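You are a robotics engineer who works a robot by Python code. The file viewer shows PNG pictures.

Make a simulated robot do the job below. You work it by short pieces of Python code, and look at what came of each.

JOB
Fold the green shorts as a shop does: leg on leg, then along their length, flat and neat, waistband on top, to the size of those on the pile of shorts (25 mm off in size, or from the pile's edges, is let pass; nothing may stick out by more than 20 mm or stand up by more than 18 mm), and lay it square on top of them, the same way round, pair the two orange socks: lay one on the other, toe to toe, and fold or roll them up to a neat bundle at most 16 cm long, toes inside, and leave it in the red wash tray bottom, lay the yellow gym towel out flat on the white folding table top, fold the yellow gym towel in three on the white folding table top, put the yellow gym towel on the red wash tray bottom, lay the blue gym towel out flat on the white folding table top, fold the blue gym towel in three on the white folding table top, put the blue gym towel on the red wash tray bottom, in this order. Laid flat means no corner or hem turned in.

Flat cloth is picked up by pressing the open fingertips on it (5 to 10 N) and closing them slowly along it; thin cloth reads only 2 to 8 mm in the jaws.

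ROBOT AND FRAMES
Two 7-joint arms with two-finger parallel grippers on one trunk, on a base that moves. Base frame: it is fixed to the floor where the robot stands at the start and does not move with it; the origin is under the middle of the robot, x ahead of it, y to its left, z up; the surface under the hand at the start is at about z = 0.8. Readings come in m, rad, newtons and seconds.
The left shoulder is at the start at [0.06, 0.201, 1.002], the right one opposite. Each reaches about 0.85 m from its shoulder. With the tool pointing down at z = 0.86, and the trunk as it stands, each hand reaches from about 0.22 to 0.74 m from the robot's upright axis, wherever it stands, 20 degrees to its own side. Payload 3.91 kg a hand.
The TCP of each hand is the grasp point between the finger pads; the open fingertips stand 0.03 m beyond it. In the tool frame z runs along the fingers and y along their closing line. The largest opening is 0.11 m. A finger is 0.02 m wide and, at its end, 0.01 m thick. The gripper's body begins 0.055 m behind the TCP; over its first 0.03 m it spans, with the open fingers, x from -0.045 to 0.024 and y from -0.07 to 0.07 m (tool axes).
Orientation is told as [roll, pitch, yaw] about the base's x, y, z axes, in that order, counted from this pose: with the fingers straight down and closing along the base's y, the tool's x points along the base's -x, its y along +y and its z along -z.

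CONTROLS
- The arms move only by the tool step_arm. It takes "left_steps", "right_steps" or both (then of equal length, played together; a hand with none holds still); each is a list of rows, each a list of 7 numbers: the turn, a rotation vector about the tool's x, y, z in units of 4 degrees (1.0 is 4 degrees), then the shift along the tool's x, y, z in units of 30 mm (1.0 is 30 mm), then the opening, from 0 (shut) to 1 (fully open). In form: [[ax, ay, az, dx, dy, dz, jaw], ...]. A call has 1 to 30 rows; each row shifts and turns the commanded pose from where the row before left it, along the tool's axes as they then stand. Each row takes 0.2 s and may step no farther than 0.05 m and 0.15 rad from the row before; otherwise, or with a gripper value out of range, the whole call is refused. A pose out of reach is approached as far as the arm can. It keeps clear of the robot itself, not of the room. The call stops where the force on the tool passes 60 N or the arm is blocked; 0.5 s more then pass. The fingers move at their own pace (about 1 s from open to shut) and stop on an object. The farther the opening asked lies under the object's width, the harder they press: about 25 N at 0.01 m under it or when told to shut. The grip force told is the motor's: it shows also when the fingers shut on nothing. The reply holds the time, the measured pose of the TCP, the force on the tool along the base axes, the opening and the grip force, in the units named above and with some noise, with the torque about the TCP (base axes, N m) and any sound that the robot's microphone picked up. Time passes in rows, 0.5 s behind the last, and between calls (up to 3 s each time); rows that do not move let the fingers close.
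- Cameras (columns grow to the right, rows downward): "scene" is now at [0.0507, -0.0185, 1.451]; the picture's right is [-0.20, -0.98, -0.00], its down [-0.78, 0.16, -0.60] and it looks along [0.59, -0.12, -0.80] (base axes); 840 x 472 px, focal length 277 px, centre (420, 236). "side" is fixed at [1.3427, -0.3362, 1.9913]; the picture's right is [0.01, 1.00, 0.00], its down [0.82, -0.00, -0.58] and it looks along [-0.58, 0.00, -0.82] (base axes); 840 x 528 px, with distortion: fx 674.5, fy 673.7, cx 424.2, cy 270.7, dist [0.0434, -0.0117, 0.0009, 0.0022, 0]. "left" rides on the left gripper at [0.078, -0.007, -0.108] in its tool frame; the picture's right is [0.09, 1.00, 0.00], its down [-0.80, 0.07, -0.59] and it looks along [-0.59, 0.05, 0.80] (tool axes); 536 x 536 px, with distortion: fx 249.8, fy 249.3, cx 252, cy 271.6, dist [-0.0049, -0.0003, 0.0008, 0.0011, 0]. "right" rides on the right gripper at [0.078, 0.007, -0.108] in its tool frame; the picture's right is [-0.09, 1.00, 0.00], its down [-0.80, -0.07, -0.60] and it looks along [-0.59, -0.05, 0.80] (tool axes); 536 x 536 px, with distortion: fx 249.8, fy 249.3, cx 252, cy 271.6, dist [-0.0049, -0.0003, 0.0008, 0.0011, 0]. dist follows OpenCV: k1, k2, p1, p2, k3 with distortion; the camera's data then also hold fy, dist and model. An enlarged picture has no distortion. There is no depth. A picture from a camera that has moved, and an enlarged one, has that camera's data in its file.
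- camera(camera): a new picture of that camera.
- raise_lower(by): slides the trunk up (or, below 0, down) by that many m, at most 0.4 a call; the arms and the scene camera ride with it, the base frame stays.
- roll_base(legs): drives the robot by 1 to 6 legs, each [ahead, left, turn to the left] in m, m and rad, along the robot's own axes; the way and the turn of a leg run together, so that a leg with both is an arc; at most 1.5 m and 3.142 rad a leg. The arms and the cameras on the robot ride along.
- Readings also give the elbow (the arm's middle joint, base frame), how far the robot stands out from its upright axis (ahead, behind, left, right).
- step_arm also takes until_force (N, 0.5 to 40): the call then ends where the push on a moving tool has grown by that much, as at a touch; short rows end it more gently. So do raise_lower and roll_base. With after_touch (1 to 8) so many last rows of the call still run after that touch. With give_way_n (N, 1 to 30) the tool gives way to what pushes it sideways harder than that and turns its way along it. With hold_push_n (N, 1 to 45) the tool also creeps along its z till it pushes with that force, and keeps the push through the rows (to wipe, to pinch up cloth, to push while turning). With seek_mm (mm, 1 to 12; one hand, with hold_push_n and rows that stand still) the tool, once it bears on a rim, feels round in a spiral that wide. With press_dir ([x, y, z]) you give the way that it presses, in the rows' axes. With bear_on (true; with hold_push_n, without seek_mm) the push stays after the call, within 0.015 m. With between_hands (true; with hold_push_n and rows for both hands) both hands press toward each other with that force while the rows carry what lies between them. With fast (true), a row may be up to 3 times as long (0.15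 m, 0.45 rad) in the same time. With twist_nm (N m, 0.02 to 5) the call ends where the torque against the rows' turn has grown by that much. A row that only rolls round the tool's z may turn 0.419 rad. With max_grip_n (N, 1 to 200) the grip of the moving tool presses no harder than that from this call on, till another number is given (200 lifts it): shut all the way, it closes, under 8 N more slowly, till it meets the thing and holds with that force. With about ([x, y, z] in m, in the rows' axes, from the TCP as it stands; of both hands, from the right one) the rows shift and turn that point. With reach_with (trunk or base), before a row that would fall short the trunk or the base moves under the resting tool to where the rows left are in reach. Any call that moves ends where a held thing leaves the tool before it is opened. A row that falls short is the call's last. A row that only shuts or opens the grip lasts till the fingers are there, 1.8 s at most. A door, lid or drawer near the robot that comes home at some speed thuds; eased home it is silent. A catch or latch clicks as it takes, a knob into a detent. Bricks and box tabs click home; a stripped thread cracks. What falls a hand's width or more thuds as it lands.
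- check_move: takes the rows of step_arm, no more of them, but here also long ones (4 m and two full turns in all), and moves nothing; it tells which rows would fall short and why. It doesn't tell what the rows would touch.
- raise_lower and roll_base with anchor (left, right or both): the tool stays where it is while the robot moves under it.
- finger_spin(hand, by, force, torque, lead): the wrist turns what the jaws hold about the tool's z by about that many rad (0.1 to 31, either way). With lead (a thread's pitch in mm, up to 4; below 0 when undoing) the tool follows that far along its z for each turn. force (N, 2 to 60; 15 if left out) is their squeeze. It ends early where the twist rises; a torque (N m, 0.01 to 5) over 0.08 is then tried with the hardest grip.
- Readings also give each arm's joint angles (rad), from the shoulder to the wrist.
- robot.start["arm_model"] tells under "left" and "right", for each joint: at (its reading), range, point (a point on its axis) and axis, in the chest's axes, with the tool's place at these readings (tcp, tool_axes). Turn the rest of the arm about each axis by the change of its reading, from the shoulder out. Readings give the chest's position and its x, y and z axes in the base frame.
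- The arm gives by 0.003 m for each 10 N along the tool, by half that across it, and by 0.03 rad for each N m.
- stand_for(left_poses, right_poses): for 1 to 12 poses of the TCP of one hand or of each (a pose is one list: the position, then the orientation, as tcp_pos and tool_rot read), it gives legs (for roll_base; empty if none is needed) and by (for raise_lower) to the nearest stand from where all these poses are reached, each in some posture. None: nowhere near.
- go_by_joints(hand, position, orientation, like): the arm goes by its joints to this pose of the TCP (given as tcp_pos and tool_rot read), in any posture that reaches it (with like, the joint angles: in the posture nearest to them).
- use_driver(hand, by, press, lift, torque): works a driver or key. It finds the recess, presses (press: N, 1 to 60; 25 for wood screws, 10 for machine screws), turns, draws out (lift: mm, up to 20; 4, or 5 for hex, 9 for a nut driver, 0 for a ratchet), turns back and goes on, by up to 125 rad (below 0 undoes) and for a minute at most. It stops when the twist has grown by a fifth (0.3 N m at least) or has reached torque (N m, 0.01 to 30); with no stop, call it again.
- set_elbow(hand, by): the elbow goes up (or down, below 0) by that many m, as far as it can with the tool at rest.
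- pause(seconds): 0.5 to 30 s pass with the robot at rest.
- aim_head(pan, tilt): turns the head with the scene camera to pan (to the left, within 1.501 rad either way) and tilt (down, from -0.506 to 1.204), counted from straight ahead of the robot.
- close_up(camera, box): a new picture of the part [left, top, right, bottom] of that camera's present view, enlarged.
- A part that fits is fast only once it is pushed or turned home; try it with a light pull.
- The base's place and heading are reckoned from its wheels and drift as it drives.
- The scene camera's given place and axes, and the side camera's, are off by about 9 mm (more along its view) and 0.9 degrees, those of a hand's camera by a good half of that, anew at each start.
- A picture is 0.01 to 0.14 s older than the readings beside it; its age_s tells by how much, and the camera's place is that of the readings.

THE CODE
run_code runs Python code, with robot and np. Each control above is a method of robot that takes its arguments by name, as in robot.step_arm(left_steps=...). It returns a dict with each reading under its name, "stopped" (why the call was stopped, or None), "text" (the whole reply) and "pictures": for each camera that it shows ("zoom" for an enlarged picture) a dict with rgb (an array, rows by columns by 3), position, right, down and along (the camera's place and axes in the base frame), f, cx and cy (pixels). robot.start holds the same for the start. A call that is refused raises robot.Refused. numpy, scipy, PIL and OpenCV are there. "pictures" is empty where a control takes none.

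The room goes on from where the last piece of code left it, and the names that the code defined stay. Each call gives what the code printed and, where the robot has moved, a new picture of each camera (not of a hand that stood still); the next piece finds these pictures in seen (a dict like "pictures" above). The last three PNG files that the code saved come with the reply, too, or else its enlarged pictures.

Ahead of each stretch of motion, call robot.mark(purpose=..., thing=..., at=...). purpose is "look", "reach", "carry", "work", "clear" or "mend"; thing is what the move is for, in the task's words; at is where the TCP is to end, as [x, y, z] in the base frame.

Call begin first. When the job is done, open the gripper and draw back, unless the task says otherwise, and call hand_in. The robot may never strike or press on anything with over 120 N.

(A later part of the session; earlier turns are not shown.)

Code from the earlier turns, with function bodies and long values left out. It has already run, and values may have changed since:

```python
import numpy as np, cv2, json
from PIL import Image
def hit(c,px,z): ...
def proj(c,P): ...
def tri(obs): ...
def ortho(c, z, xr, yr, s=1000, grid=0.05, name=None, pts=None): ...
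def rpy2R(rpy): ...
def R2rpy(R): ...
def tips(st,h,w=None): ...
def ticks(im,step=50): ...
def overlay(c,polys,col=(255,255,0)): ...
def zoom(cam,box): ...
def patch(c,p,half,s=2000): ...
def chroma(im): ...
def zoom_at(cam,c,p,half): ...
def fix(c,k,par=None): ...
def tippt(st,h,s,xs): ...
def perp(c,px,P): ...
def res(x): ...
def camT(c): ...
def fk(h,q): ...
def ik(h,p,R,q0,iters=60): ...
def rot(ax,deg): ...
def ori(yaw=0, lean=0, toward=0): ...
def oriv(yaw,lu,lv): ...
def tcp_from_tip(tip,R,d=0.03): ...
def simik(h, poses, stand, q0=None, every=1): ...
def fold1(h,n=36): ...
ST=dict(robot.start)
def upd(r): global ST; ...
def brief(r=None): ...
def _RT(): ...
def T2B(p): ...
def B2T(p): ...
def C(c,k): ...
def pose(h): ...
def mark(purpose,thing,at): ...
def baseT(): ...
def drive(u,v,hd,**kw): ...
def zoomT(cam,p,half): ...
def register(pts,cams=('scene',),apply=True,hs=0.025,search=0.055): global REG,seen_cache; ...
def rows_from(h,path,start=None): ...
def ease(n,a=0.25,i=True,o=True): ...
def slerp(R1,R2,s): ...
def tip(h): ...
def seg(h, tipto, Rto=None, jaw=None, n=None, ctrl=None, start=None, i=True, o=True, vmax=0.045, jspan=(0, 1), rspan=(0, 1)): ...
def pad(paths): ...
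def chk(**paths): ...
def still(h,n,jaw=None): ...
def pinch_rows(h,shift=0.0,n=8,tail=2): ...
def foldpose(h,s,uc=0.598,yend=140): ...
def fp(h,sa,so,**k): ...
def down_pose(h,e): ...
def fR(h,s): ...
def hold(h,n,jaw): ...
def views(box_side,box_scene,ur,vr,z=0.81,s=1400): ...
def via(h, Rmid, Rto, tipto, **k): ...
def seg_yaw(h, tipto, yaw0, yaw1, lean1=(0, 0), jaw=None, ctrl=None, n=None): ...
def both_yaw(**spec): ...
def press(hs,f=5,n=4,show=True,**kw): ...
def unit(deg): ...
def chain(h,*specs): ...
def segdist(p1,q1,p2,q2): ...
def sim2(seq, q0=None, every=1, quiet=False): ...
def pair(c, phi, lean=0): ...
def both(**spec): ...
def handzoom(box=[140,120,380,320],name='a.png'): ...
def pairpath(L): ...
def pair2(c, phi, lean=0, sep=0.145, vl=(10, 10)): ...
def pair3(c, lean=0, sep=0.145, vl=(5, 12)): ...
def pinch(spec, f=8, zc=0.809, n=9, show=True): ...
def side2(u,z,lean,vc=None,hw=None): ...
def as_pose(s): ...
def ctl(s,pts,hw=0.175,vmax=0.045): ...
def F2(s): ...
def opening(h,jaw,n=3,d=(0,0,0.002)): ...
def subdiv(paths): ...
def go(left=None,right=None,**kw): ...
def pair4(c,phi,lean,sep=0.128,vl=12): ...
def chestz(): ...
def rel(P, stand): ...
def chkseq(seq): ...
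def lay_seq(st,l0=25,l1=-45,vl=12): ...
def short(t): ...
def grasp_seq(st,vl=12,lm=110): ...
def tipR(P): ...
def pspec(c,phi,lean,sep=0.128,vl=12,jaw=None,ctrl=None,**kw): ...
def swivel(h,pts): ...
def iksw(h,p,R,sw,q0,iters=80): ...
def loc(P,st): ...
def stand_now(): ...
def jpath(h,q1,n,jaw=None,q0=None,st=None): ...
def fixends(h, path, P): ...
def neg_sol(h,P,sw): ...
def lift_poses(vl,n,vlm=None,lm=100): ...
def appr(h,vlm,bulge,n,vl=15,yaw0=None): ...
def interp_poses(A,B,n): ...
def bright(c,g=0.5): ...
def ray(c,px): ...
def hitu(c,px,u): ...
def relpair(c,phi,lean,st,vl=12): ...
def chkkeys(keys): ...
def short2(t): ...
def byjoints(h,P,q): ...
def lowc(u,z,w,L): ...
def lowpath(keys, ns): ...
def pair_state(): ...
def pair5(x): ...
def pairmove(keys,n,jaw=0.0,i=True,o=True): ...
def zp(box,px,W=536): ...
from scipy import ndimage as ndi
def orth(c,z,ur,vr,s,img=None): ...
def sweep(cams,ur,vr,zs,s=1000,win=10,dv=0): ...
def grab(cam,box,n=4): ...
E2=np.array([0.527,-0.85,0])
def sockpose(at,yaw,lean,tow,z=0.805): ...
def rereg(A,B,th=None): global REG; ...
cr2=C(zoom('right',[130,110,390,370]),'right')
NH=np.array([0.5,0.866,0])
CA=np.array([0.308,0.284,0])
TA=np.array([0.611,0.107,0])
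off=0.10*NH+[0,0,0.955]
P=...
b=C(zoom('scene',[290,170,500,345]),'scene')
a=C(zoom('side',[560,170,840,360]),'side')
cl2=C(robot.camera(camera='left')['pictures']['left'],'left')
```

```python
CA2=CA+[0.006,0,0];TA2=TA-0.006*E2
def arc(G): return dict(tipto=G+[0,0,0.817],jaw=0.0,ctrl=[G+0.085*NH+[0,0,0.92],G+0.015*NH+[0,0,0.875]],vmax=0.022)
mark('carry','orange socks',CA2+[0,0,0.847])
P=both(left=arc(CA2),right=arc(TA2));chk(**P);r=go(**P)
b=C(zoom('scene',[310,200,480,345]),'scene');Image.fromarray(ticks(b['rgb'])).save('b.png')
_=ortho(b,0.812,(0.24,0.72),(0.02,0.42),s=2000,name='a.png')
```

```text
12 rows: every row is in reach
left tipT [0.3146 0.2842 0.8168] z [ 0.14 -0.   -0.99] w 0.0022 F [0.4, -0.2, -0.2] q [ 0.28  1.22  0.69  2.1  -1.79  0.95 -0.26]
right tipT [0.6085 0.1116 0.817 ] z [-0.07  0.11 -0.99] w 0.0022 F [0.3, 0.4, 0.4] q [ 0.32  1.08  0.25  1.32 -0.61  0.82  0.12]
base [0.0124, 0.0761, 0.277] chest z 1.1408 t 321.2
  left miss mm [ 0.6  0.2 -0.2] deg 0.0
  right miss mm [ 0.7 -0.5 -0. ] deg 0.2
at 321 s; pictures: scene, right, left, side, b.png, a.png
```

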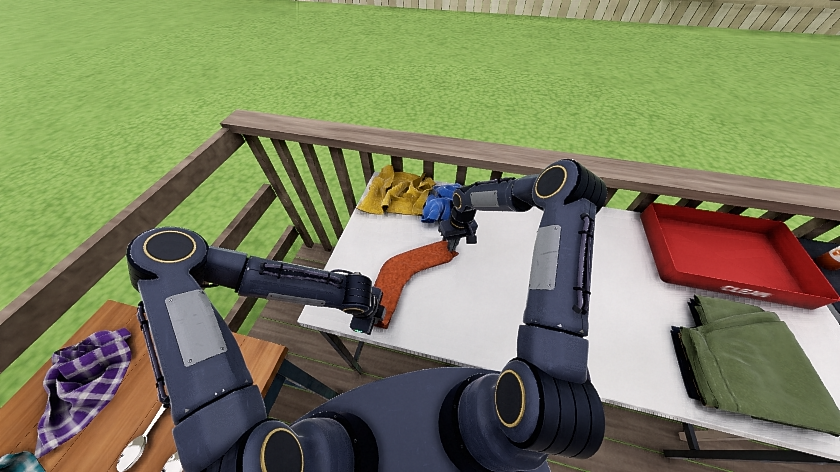

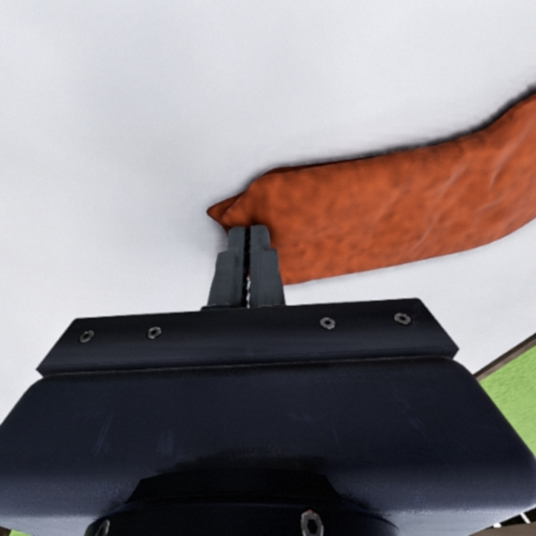

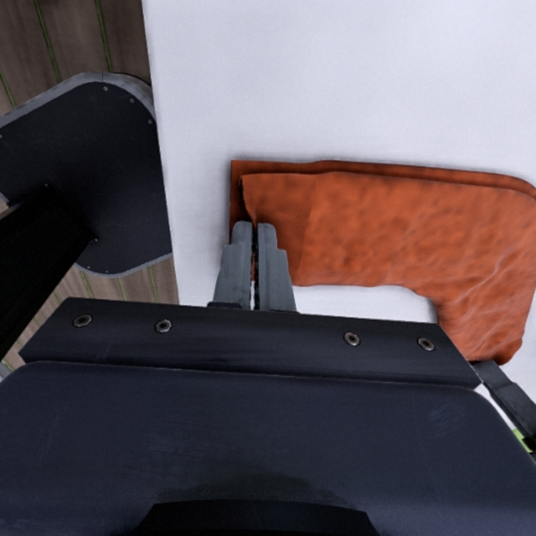

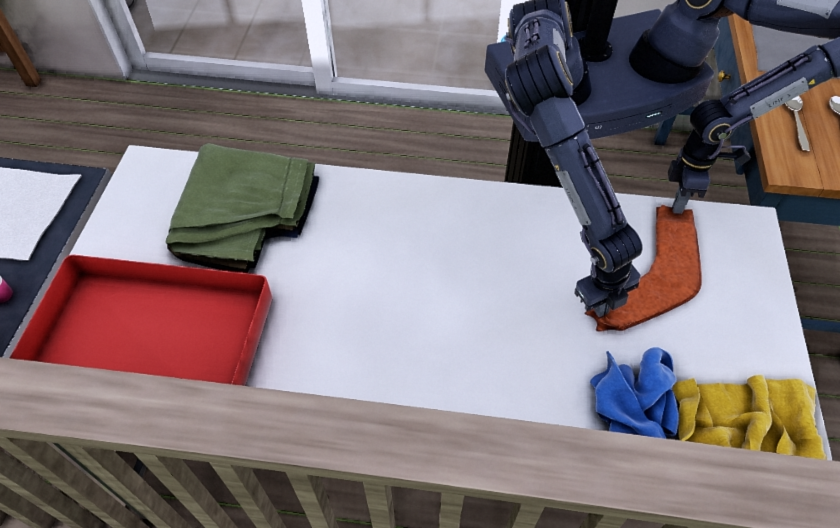

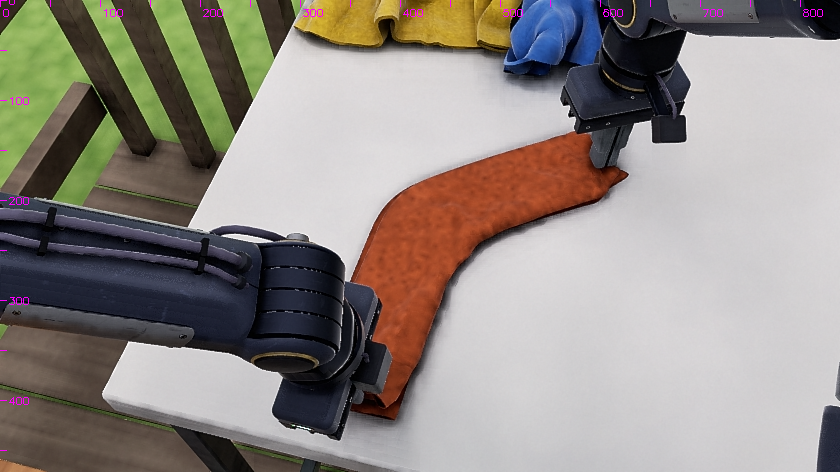

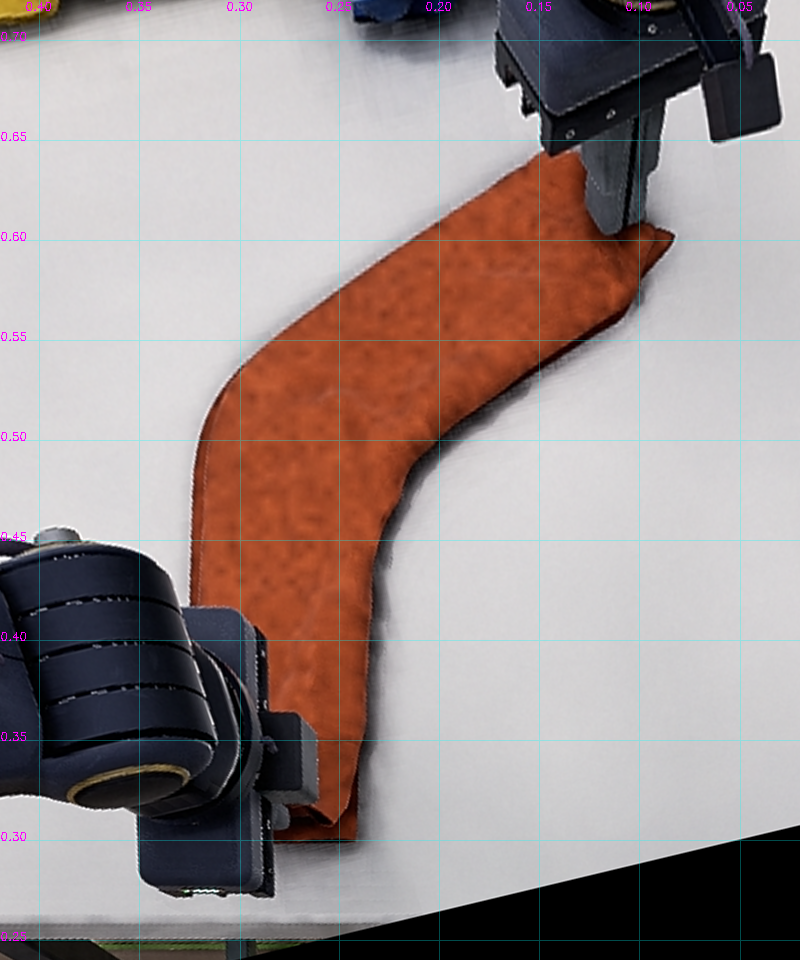

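```python
mark('clear','orange socks',[0.33,0.42,0.95])
Rt=ori(32,2,122);notch=np.array([0.617,0.101,0]);ct=notch-0.021*E2
L=opening('left',0.25,2)
L=L+seg('left',[0.38,0.46,0.92],ori(-90,0,0),0.4,ctrl=[[0.312,0.284,0.88]],start=L[-1],n=9)
Rr=opening('right',0.2,2)
Rr=Rr+seg('right',ct+[0,0,0.836],Rt,0.05/0.11,ctrl=[[0.609,0.110,0.835]],start=Rr[-1],n=4)
r=go(left=L,right=Rr)
b=C(zoom('scene',[310,200,480,345]),'scene');Image.fromarray(ticks(b['rgb'])).save('b.png')
cr2=C(zoom('right',[130,110,390,370]),'right');_=ortho(cr2,0.809,(0.52,0.70),(0.02,0.22),s=4000,name='a.png')
```

```text
left tipT [0.3784 0.4608 0.9208] z [ 0.  0. -1.] w 0.0436 F [0.3, -0.1, 0.1] q [ 0.52  0.99  0.9   1.66 -1.2   1.21 -1.17]
right tipT [0.6063 0.1197 0.8363] z [-0.02  0.03 -1.  ] w 0.05 F [0.2, -0.1, 0.4] q [ 0.22  1.03  0.18  1.37 -0.66  0.82  0.23]
base [0.0124, 0.0761, 0.277] chest z 1.1395 t 323.8
  left miss mm [-1.6  0.7  0.8] deg 0.2
  right miss mm [0.3 0.8 0.3] deg 0.4
at 324 s; pictures: scene, right, left, side, b.png, a.png
```

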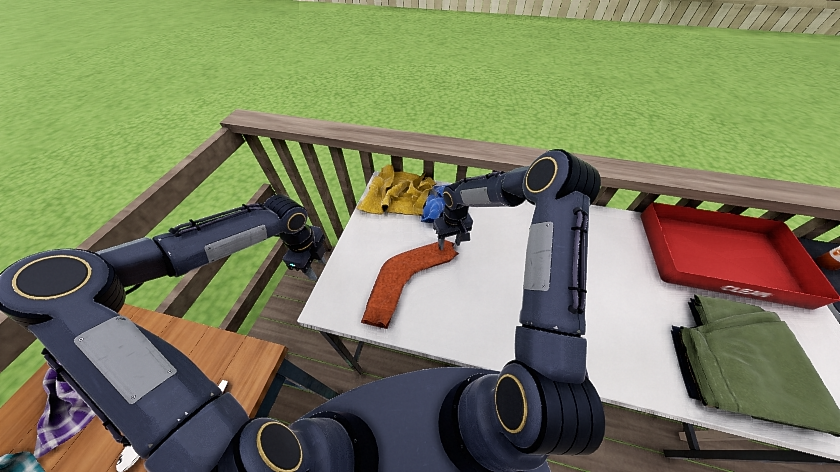

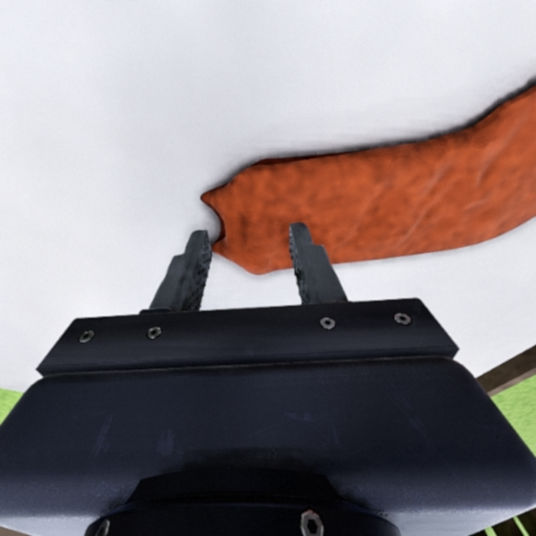

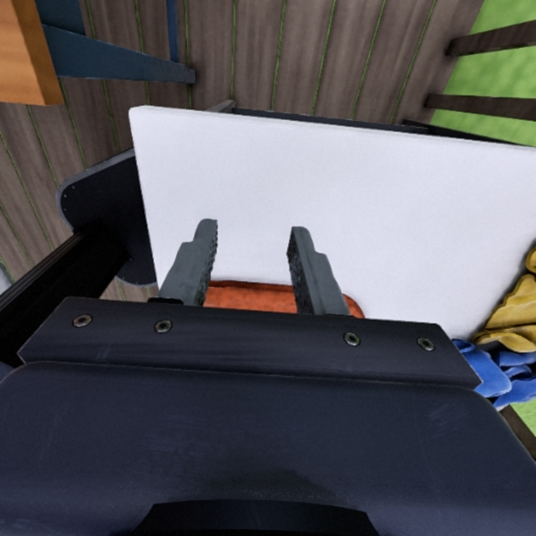

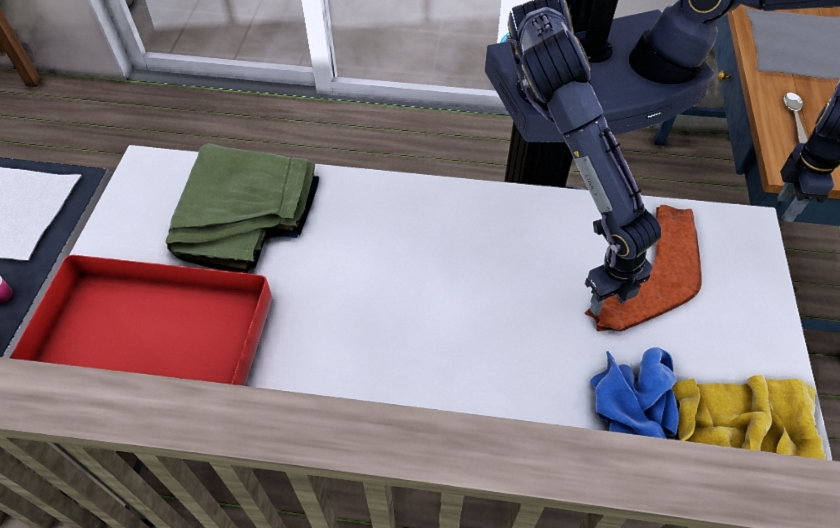

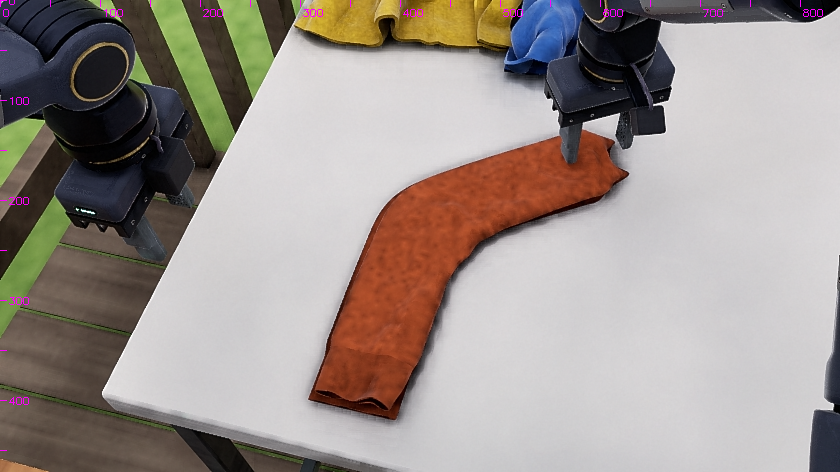

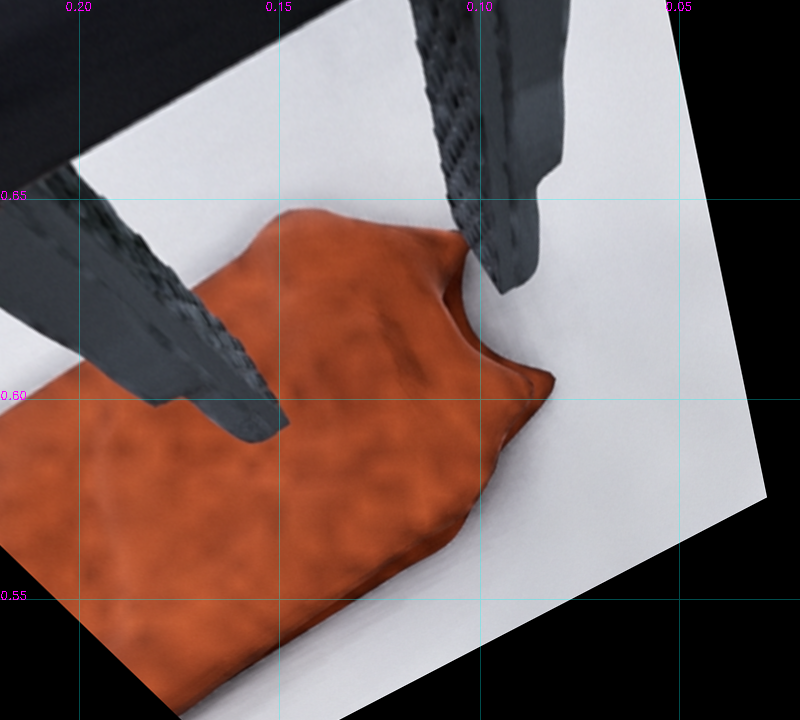

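```python
mark('reach','orange socks',[ct[0],ct[1],0.835])
ct=notch-0.020*E2
r=pinch({'right':dict(at=ct[:2],R=ori(32,2.5,122),w=0.05,shift=0.018,ctrl=[])},f=8,zc=0.811,n=8)
mark('work','orange socks',[0.58,0.16,0.91])
t0=np.array(tip('right'))
Rr=[(*pose('right'),0.0)]*2+seg('right',t0-0.025*E2+[0,0,0.07],jaw=0.0,ctrl=[t0+[0,0,0.04]],vmax=0.02)
r=go(right=Rr);print(ST['right_gripper_force'])
b=C(zoom('scene',[350,190,500,300]),'scene');Image.fromarray(ticks(b['rgb'])).save('b.png')
cr2=C(zoom('right',[130,110,390,370]),'right');Image.fromarray(bright(cr2,0.7)).save('c.png')
a=C(zoom('side',[560,240,720,350]),'side');Image.fromarray(ticks(a['rgb'])).save('a.png')
```

```text
pressed [('right', array([0.6062, 0.1183, 0.8025]), [-1.3, -1.1, 7.1])]
left tipT [0.3779 0.4604 0.9203] z [ 0.  0. -1.] w 0.0436 F [0.3, -0.2, 0.2] q [ 0.52  0.99  0.89  1.66 -1.2   1.21 -1.16]
right tipT [0.5982 0.1326 0.8033] z [-0.02  0.04 -1.  ] w 0.0076 F [0.6, -2.0, 8.3] q [ 0.2   1.11  0.16  1.35 -0.67  0.76  0.26]
base [0.0124, 0.0761, 0.277] chest z 1.1396 t 328.6
grip [2.2]
left tipT [0.3782 0.4608 0.9205] z [ 0.  0. -1.] w 0.0436 F [0.5, 0.1, 0.1] q [ 0.52  0.99  0.89  1.66 -1.2   1.21 -1.16]
right tipT [0.5838 0.1545 0.8702] z [-0.02  0.04 -1.  ] w 0.0036 F [0.0, 0.2, 0.4] q [ 0.13  0.97  0.18  1.41 -0.62  0.86  0.3 ]
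base [0.0124, 0.0761, 0.277] chest z 1.1395 t 330.7
  right miss mm [-1.2  0.7 -3.1] deg 0.2
23.1
at 331 s; pictures: scene, right, side, b.png, c.png, a.png
```

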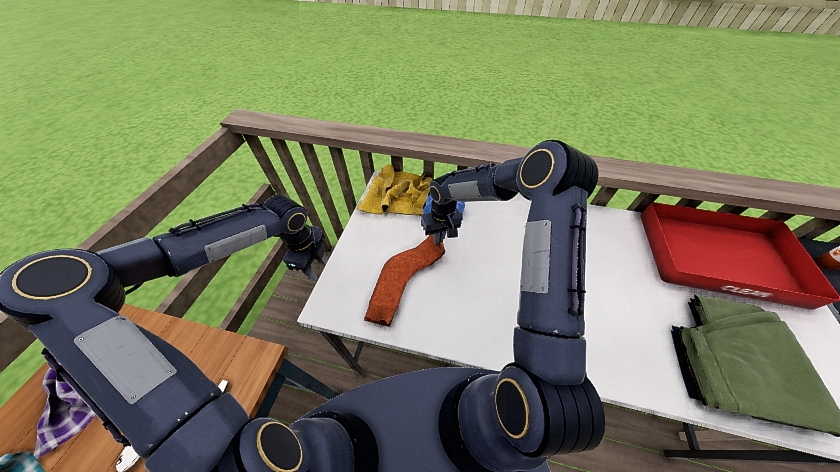

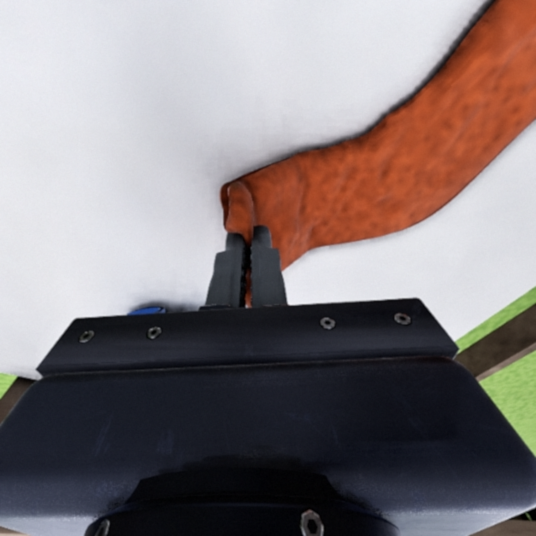

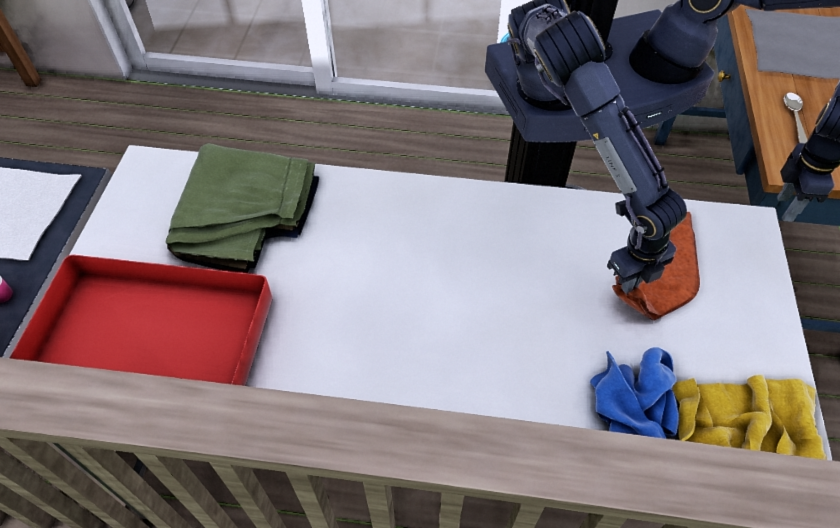

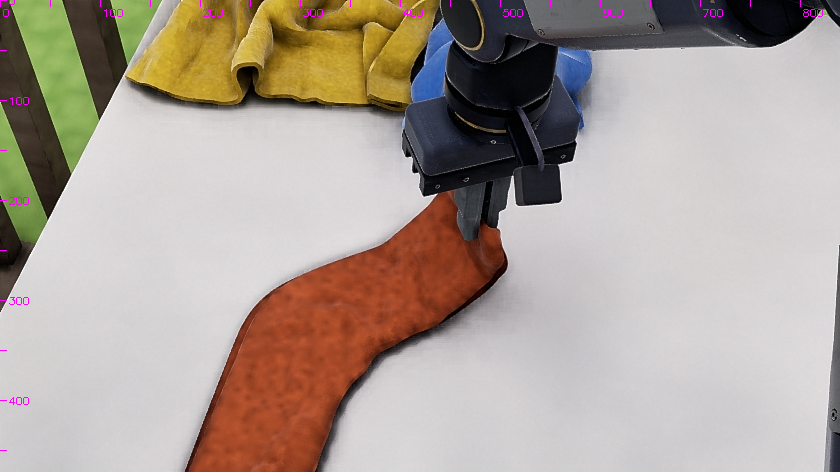

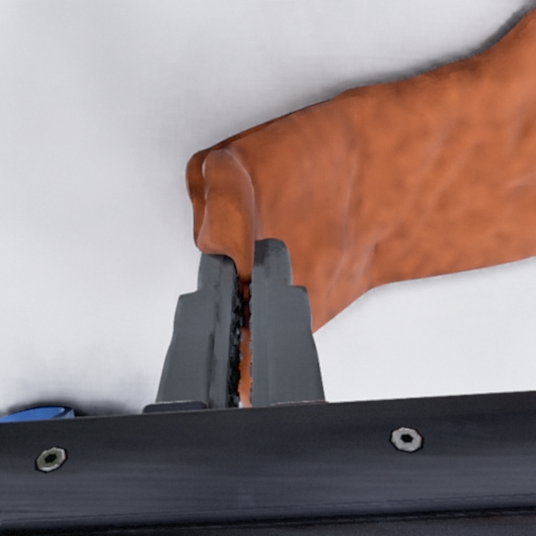

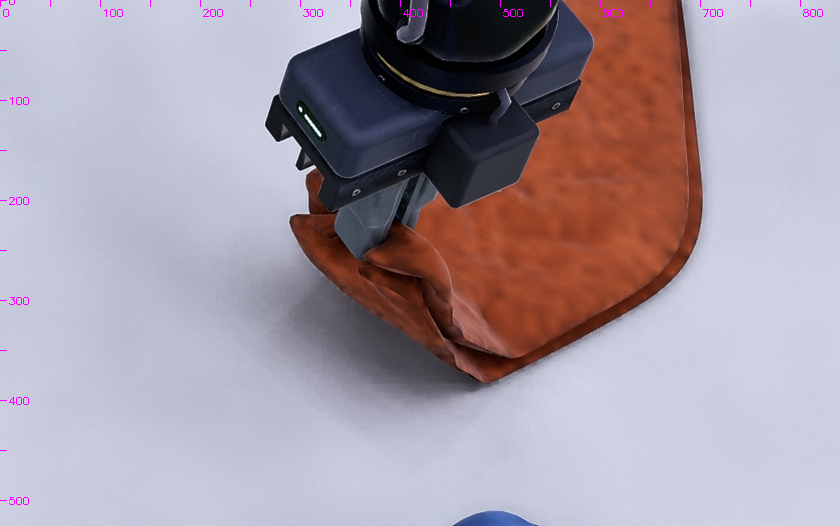

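```python
b=C(zoom('scene',[310,200,480,345]),'scene')
def colmask(c,z,ur,vr,s,kind):
    o,U,V=orth(c,z,ur,vr,s);o=o.astype(float);R_,G_,B_=o[...,0],o[...,1],o[...,2]
    m={'orange':(R_>1.5*G_)&(G_>1.25*B_)&(R_>50),'yellow':(R_>1.6*B_)&(G_>1.5*B_)&(R_>G_)&(R_<1.45*G_)&(R_>40),'blue':(B_>1.45*R_)&(B_>1.15*G_)&(B_>55)}[kind]
    return ndi.binary_opening(m,iterations=2),U,V
m,U,V=colmask(b,0.812,(0.26,0.6),(0.15,0.4),1000,'orange')
for u in(0.32,0.36,0.40,0.44,0.48):
    i=np.argmin(abs(U-u));print(u,V[m[i]].max().round(3),V[m[i]].min().round(3))
print('cuff',U[m.any(1)].min())
vc=float(V[m[np.argmin(abs(U-0.38))]].mean());uc=float(U[m.any(1)].min())
apex=np.array([0.515,0.255,0.972]);end=np.array([uc+0.09,vc,0.832])
A1=seg('right',apex,ori(58,0,0),0.0,ctrl=[[0.555,0.195,0.935]],o=False,vmax=0.025)
A2=seg('right',end,ori(86,25,0),0.0,ctrl=[[0.475,0.278,0.965],[end[0]+0.02,vc,0.87]],start=A1[-1],i=False,vmax=0.025)
chk(right=A1+A2)
mark('work','orange socks',end+[-0.012,0,0.027])
r=go(right=A1+A2)
b=C(zoom('scene',[310,200,480,345]),'scene');Image.fromarray(ticks(b['rgb'])).save('b.png')
a=C(zoom('side',[600,185,780,320]),'side');Image.fromarray(ticks(a['rgb'])).save('a.png')
_=ortho(b,0.825,(0.24,0.64),(0.10,0.42),s=2400,name='c.png')
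```

```text
0.32 0.316 0.243
0.36 0.318 0.234
0.4 0.318 0.23
0.44 0.318 0.23
0.48 0.318 0.216
cuff 0.3075
19 rows: every row is in reach
left tipT [0.3778 0.4614 0.9203] z [ 0.  0. -1.] w 0.0436 F [0.4, -0.1, 0.2] q [ 0.52  0.99  0.89  1.66 -1.2   1.21 -1.16]
right tipT [0.398  0.2751 0.832 ] z [ 0.42 -0.   -0.91] w 0.0036 F [0.6, -0.4, 0.5] q [-0.63  1.16 -0.03  1.85 -1.44  0.64  0.89]
base [0.0124, 0.0761, 0.277] chest z 1.14 t 335.4
  right miss mm [0.5 0.7 0. ] deg 0.4
at 335 s; pictures: scene, right, side, b.png, a.png, c.png
```

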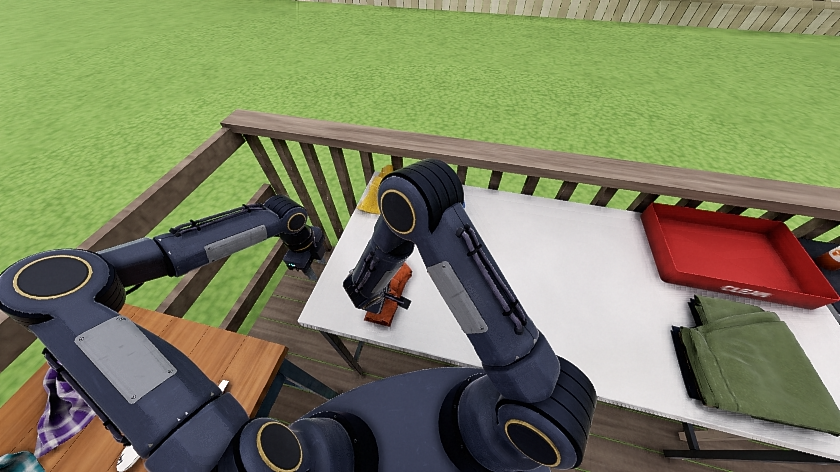

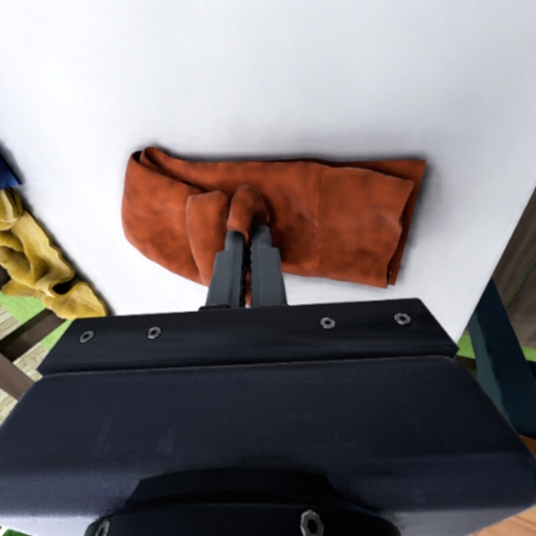

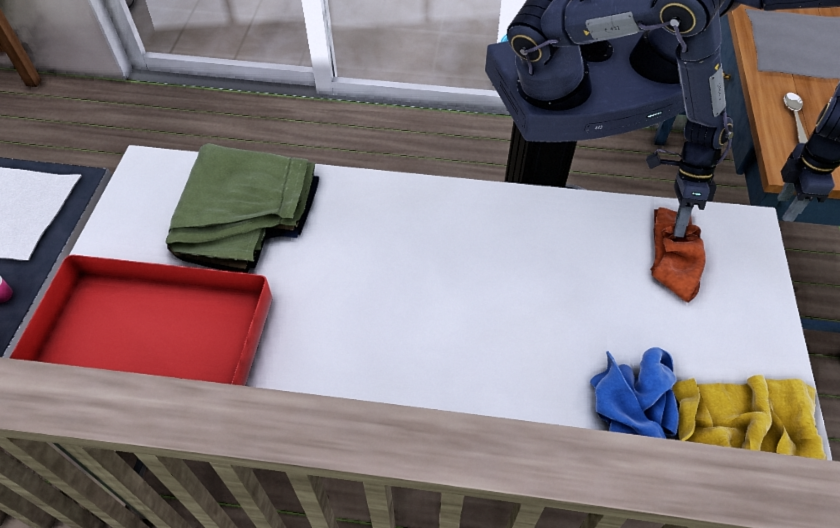

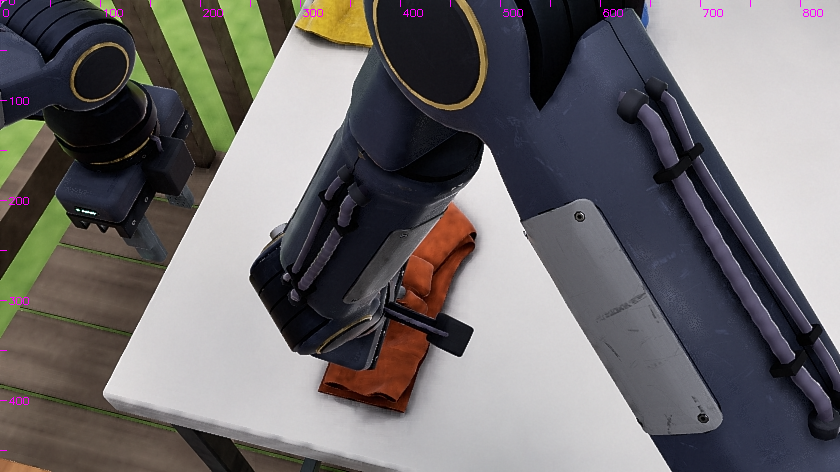

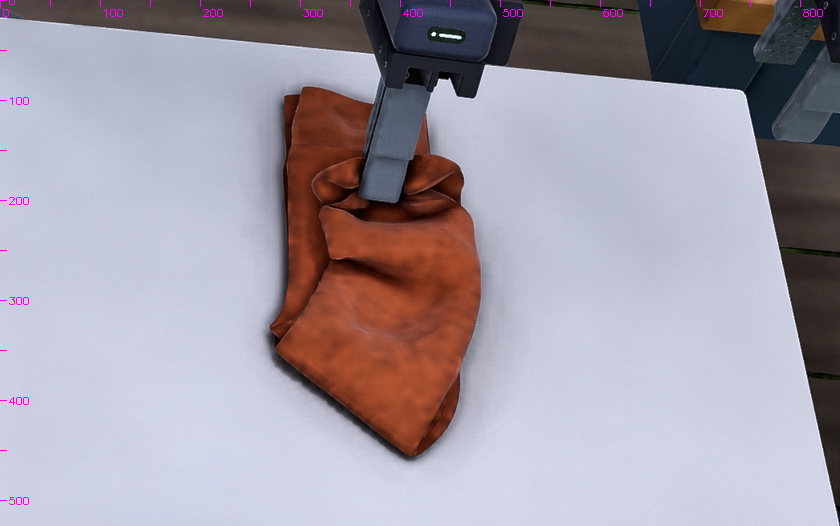

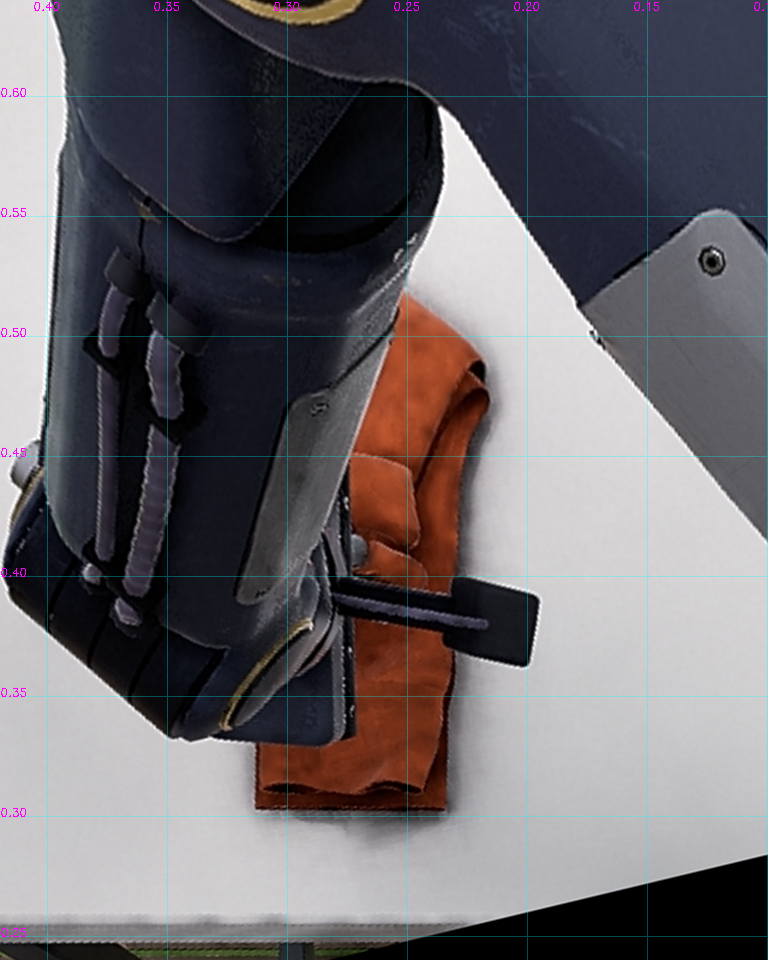

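```python
mark('work','orange socks',[0.365,0.272,0.855])
A1=seg('right',[0.374,0.270,0.829],ori(88,28,0),0.0,n=3)
A2=[(A1[-1][0],A1[-1][1],j) for j in(0.12,0.22,0.22)]
A3=seg('right',[0.40,0.20,0.93],ori(80,5,0),0.4,ctrl=[[0.345,0.27,0.85],[0.35,0.26,0.91]],start=A2[-1],vmax=0.03)
chk(right=A1+A2+A3)
r=go(right=A1+A2,show=False);mark('clear','orange socks',[0.40,0.20,0.96]);r=go(right=A3)
b=C(zoom('scene',[335,230,455,340]),'scene');Image.fromarray(ticks(b['rgb'])).save('b.png')
a=C(zoom('side',[600,185,780,320]),'side');Image.fromarray(ticks(a['rgb'])).save('a.png')
cr2=C(robot.camera(camera='right')['pictures']['right'],'right')
_=ortho(a,0.825,(0.24,0.64),(0.10,0.42),s=2400,name='c.png')
```

```text
15 rows: every row is in reach
left tipT [0.378  0.461  0.9204] z [ 0.  0. -1.] w 0.0436 F [0.8, 0.1, 0.0] q [ 0.52  0.99  0.89  1.66 -1.2   1.21 -1.16]
right tipT [0.3993 0.1997 0.93  ] z [ 0.09 -0.01 -1.  ] w 0.0446 F [-0.2, 0.2, 0.2] q [-0.22  0.74  0.26  1.97 -0.89  0.76  0.21]
base [0.0124, 0.0761, 0.277] chest z 1.1401 t 339.8
  right miss mm [-0.9 -0.1  0. ] deg 0.5
at 340 s; pictures: scene, right, side, b.png, a.png, c.png
```

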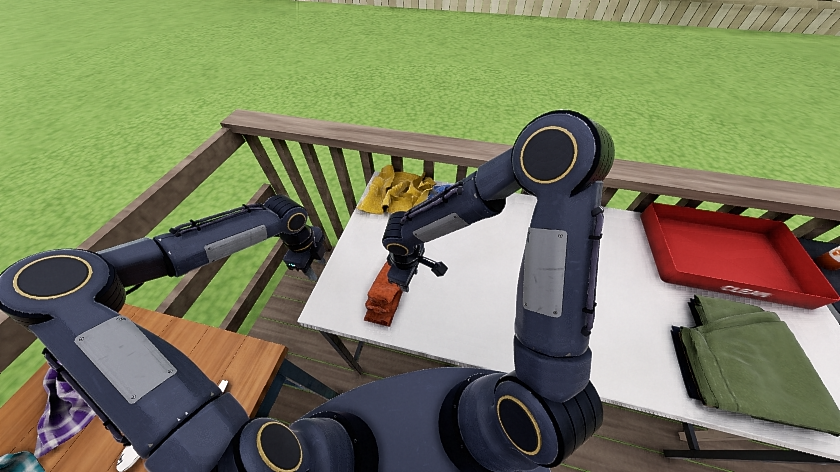

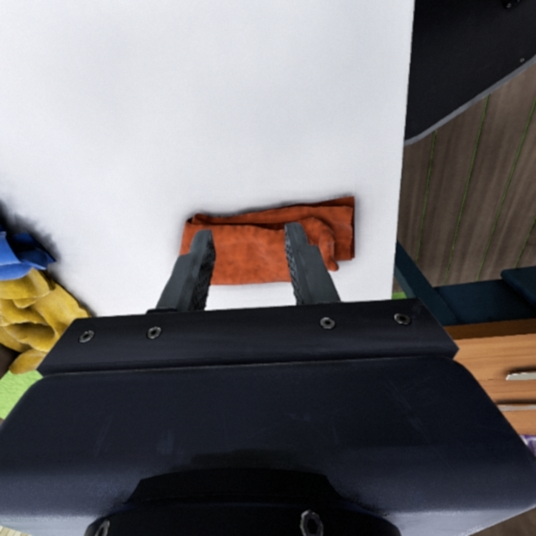

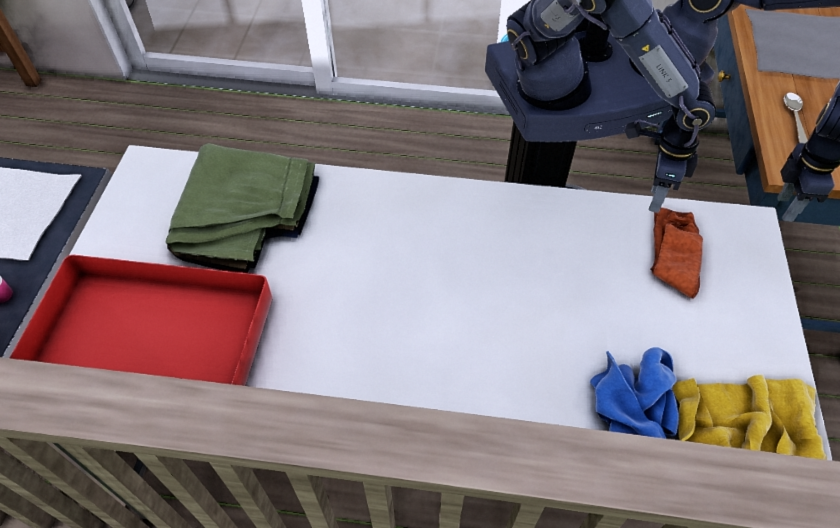

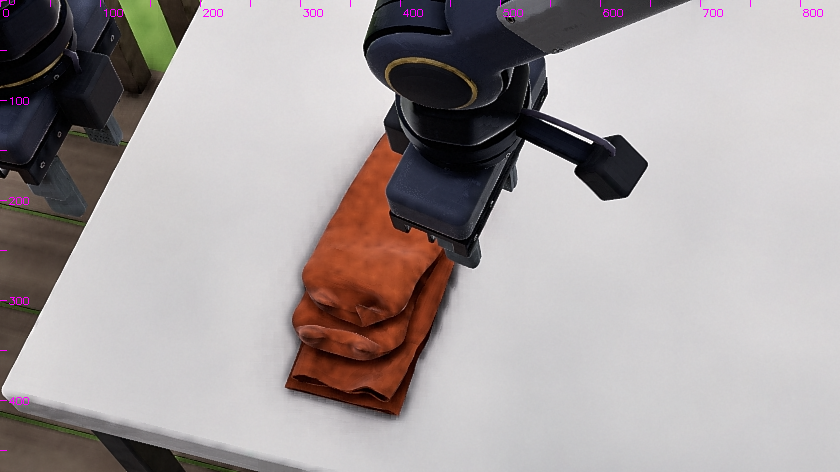

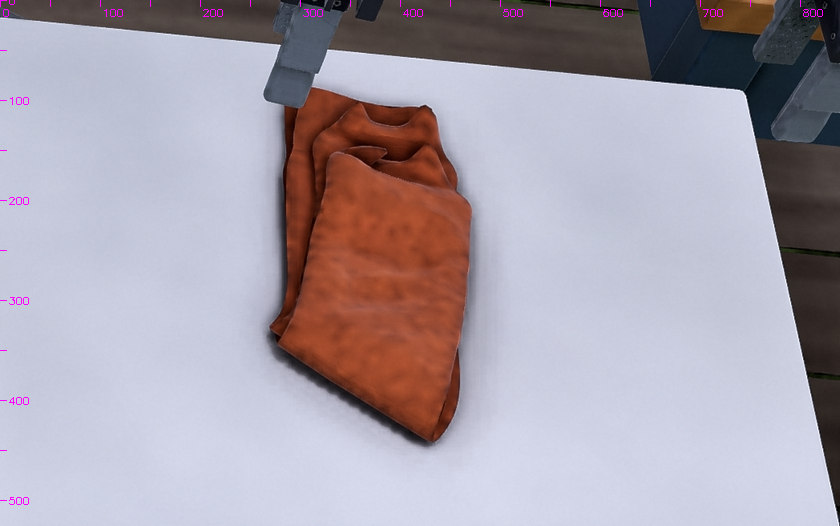

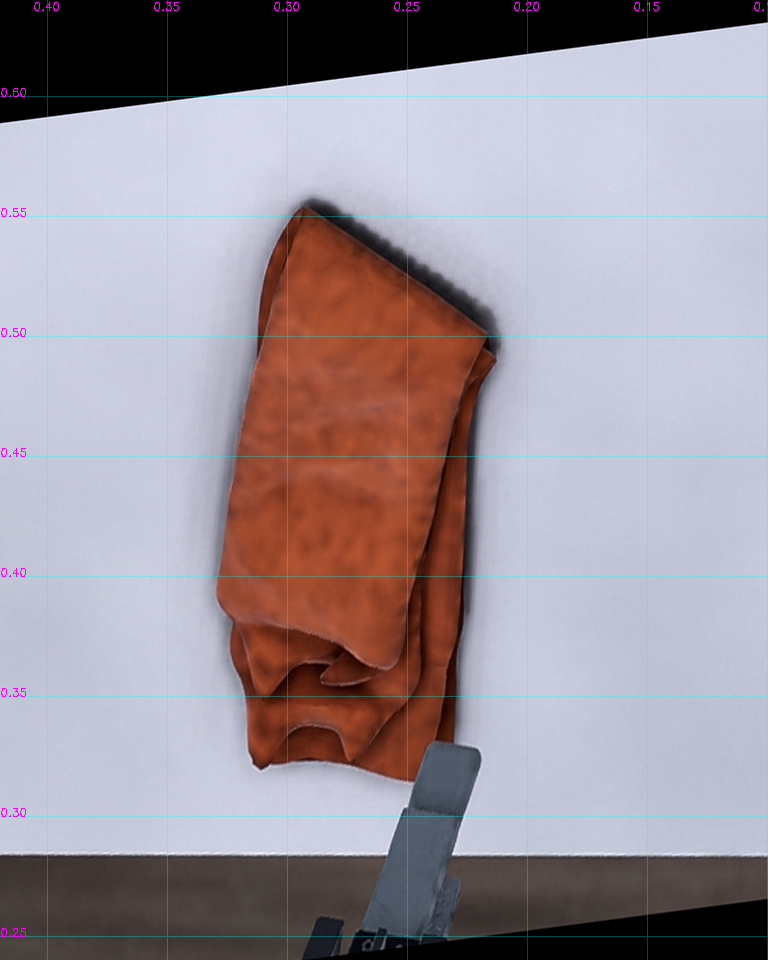

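```python
print('B toes',tri([(a,(360,104)),(b,(372,350))]),tri([(a,(427,107)),(b,(303,333))]))
print('A toes',tri([(a,(427,147)),(b,(318,297))]))
mark('reach','orange socks',[0.52,0.266,0.84])
r=pinch({'right':dict(at=(0.519,0.266),R=ori(90,3,180),w=0.038,shift=0.012,ctrl=[[0.50,0.26,0.90],[0.519,0.266,0.87]])},f=7,zc=0.818,n=7)
cr2=C(zoom('right',[130,110,390,370]),'right');Image.fromarray(bright(cr2,0.7)).save('c.png')
a=C(zoom('side',[600,185,780,320]),'side');Image.fromarray(ticks(a['rgb'])).save('a.png')
```

```text
B toes (array([0.3364, 0.2654, 0.8386]), [0.0038, 0.0038]) (array([0.335 , 0.3078, 0.841 ]), [0.0017, 0.0017])
A toes (array([0.3626, 0.3067, 0.8387]), [0.0024, 0.0024])
pressed [('right', array([0.5183, 0.2674, 0.807 ]), [0.2, -0.1, 2.8])]
left tipT [0.378  0.461  0.9205] z [ 0.  0. -1.] w 0.0436 F [0.8, -0.2, -0.1] q [ 0.52  0.99  0.89  1.66 -1.2   1.21 -1.16]
right tipT [0.5074 0.2678 0.807 ] z [-0.05  0.   -1.  ] w 0.0079 F [2.0, -0.4, 5.9] q [-0.02  1.25  0.31  1.32 -0.83  0.89 -0.35]
base [0.0124, 0.0761, 0.277] chest z 1.1405 t 347.6
grip [4.5]
at 348 s; pictures: scene, right, side, c.png, a.png
```

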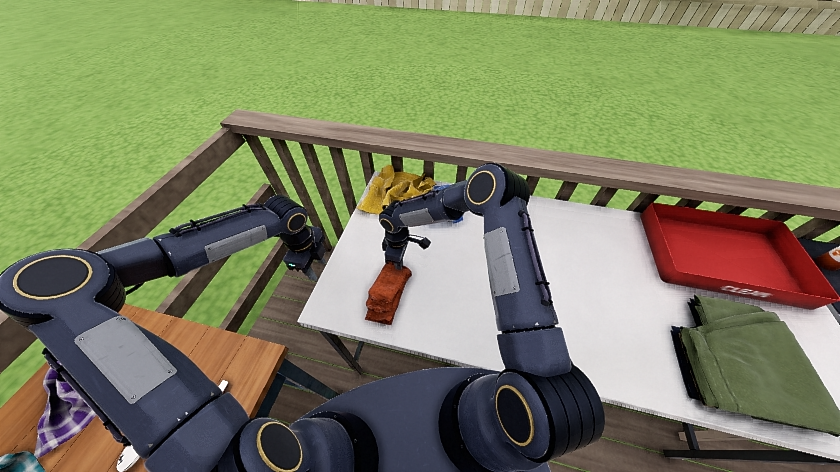

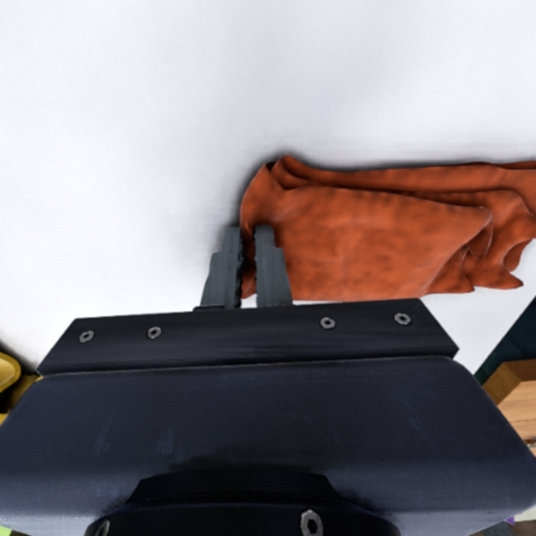

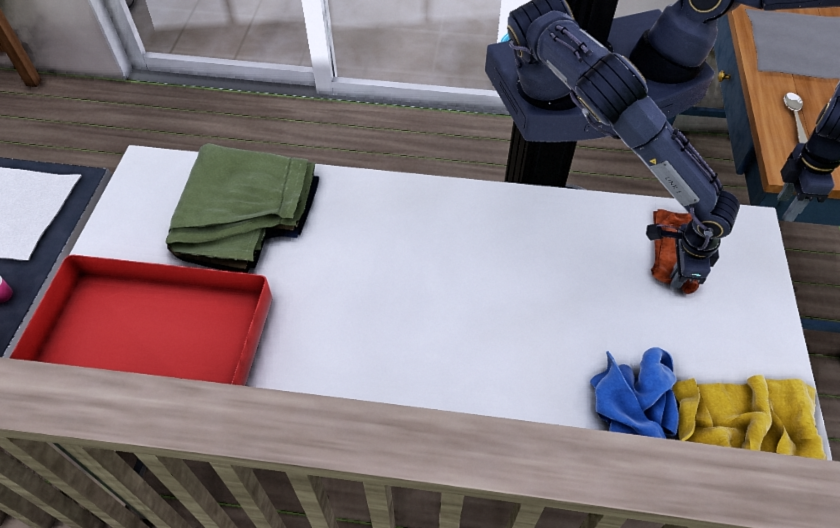

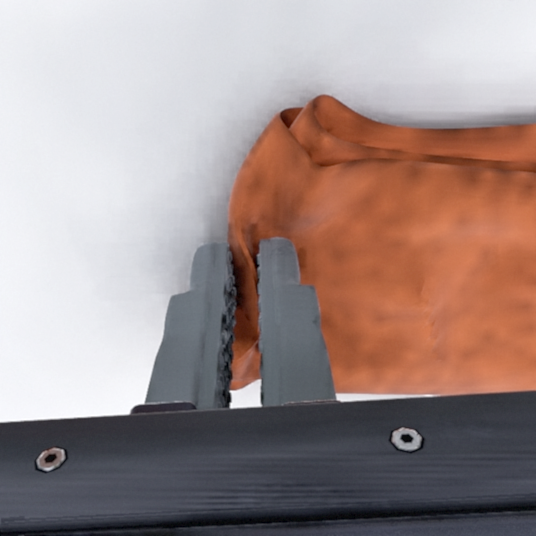

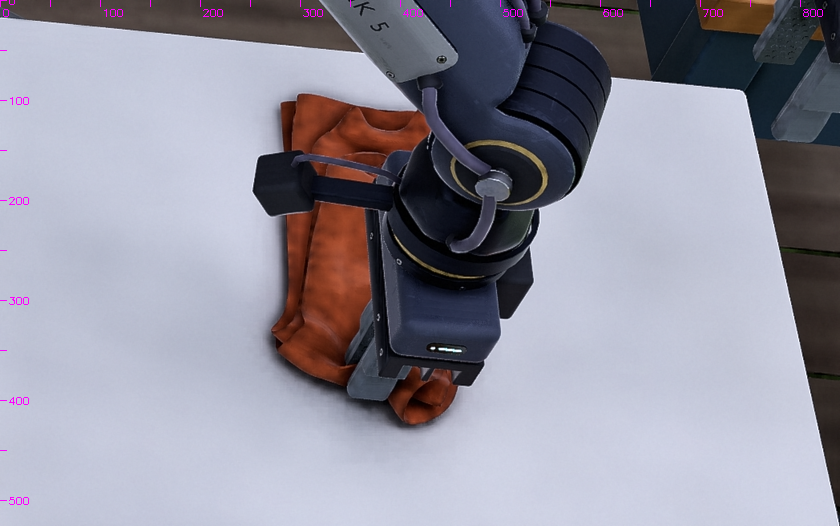

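```python
mark('work','orange socks',[0.315,0.279,0.875])
A0=[(*pose('right'),0.0)]*2
A1=seg('right',[0.425,0.272,0.915],ori(90,0,0),0.0,ctrl=[[0.505,0.267,0.865],[0.465,0.27,0.912]],o=False,vmax=0.022)
A2=seg('right',[0.330,0.279,0.848],ori(90,22,0),0.0,ctrl=[[0.385,0.275,0.918],[0.342,0.279,0.89]],start=A1[-1],i=False,vmax=0.022)
chk(right=A0+A1+A2);r=go(right=A0+A1+A2)
cr2=C(zoom('right',[110,90,410,390]),'right');Image.fromarray(bright(cr2,0.7)).save('c.png')
a=C(zoom('side',[610,170,770,290]),'side');Image.fromarray(ticks(a['rgb'])).save('a.png')
b=C(zoom('scene',[335,250,455,340]),'scene');Image.fromarray(ticks(b['rgb'])).save('b.png')
```

```text
19 rows: every row is in reach
left tipT [0.3779 0.4613 0.9203] z [ 0.  0. -1.] w 0.0436 F [0.7, 0.1, -0.2] q [ 0.52  0.99  0.89  1.66 -1.2   1.21 -1.16]
right tipT [0.3281 0.2787 0.8447] z [ 0.38  0.   -0.93] w 0.0032 F [0.2, 0.0, 0.2] q [-0.77  1.13  0.    1.93 -1.32  0.64  0.88]
base [0.0124, 0.0761, 0.277] chest z 1.1404 t 351.8
  right miss mm [-1.9 -0.3 -3.3] deg 0.2
at 353 s; pictures: scene, right, side, c.png, a.png, b.png
```

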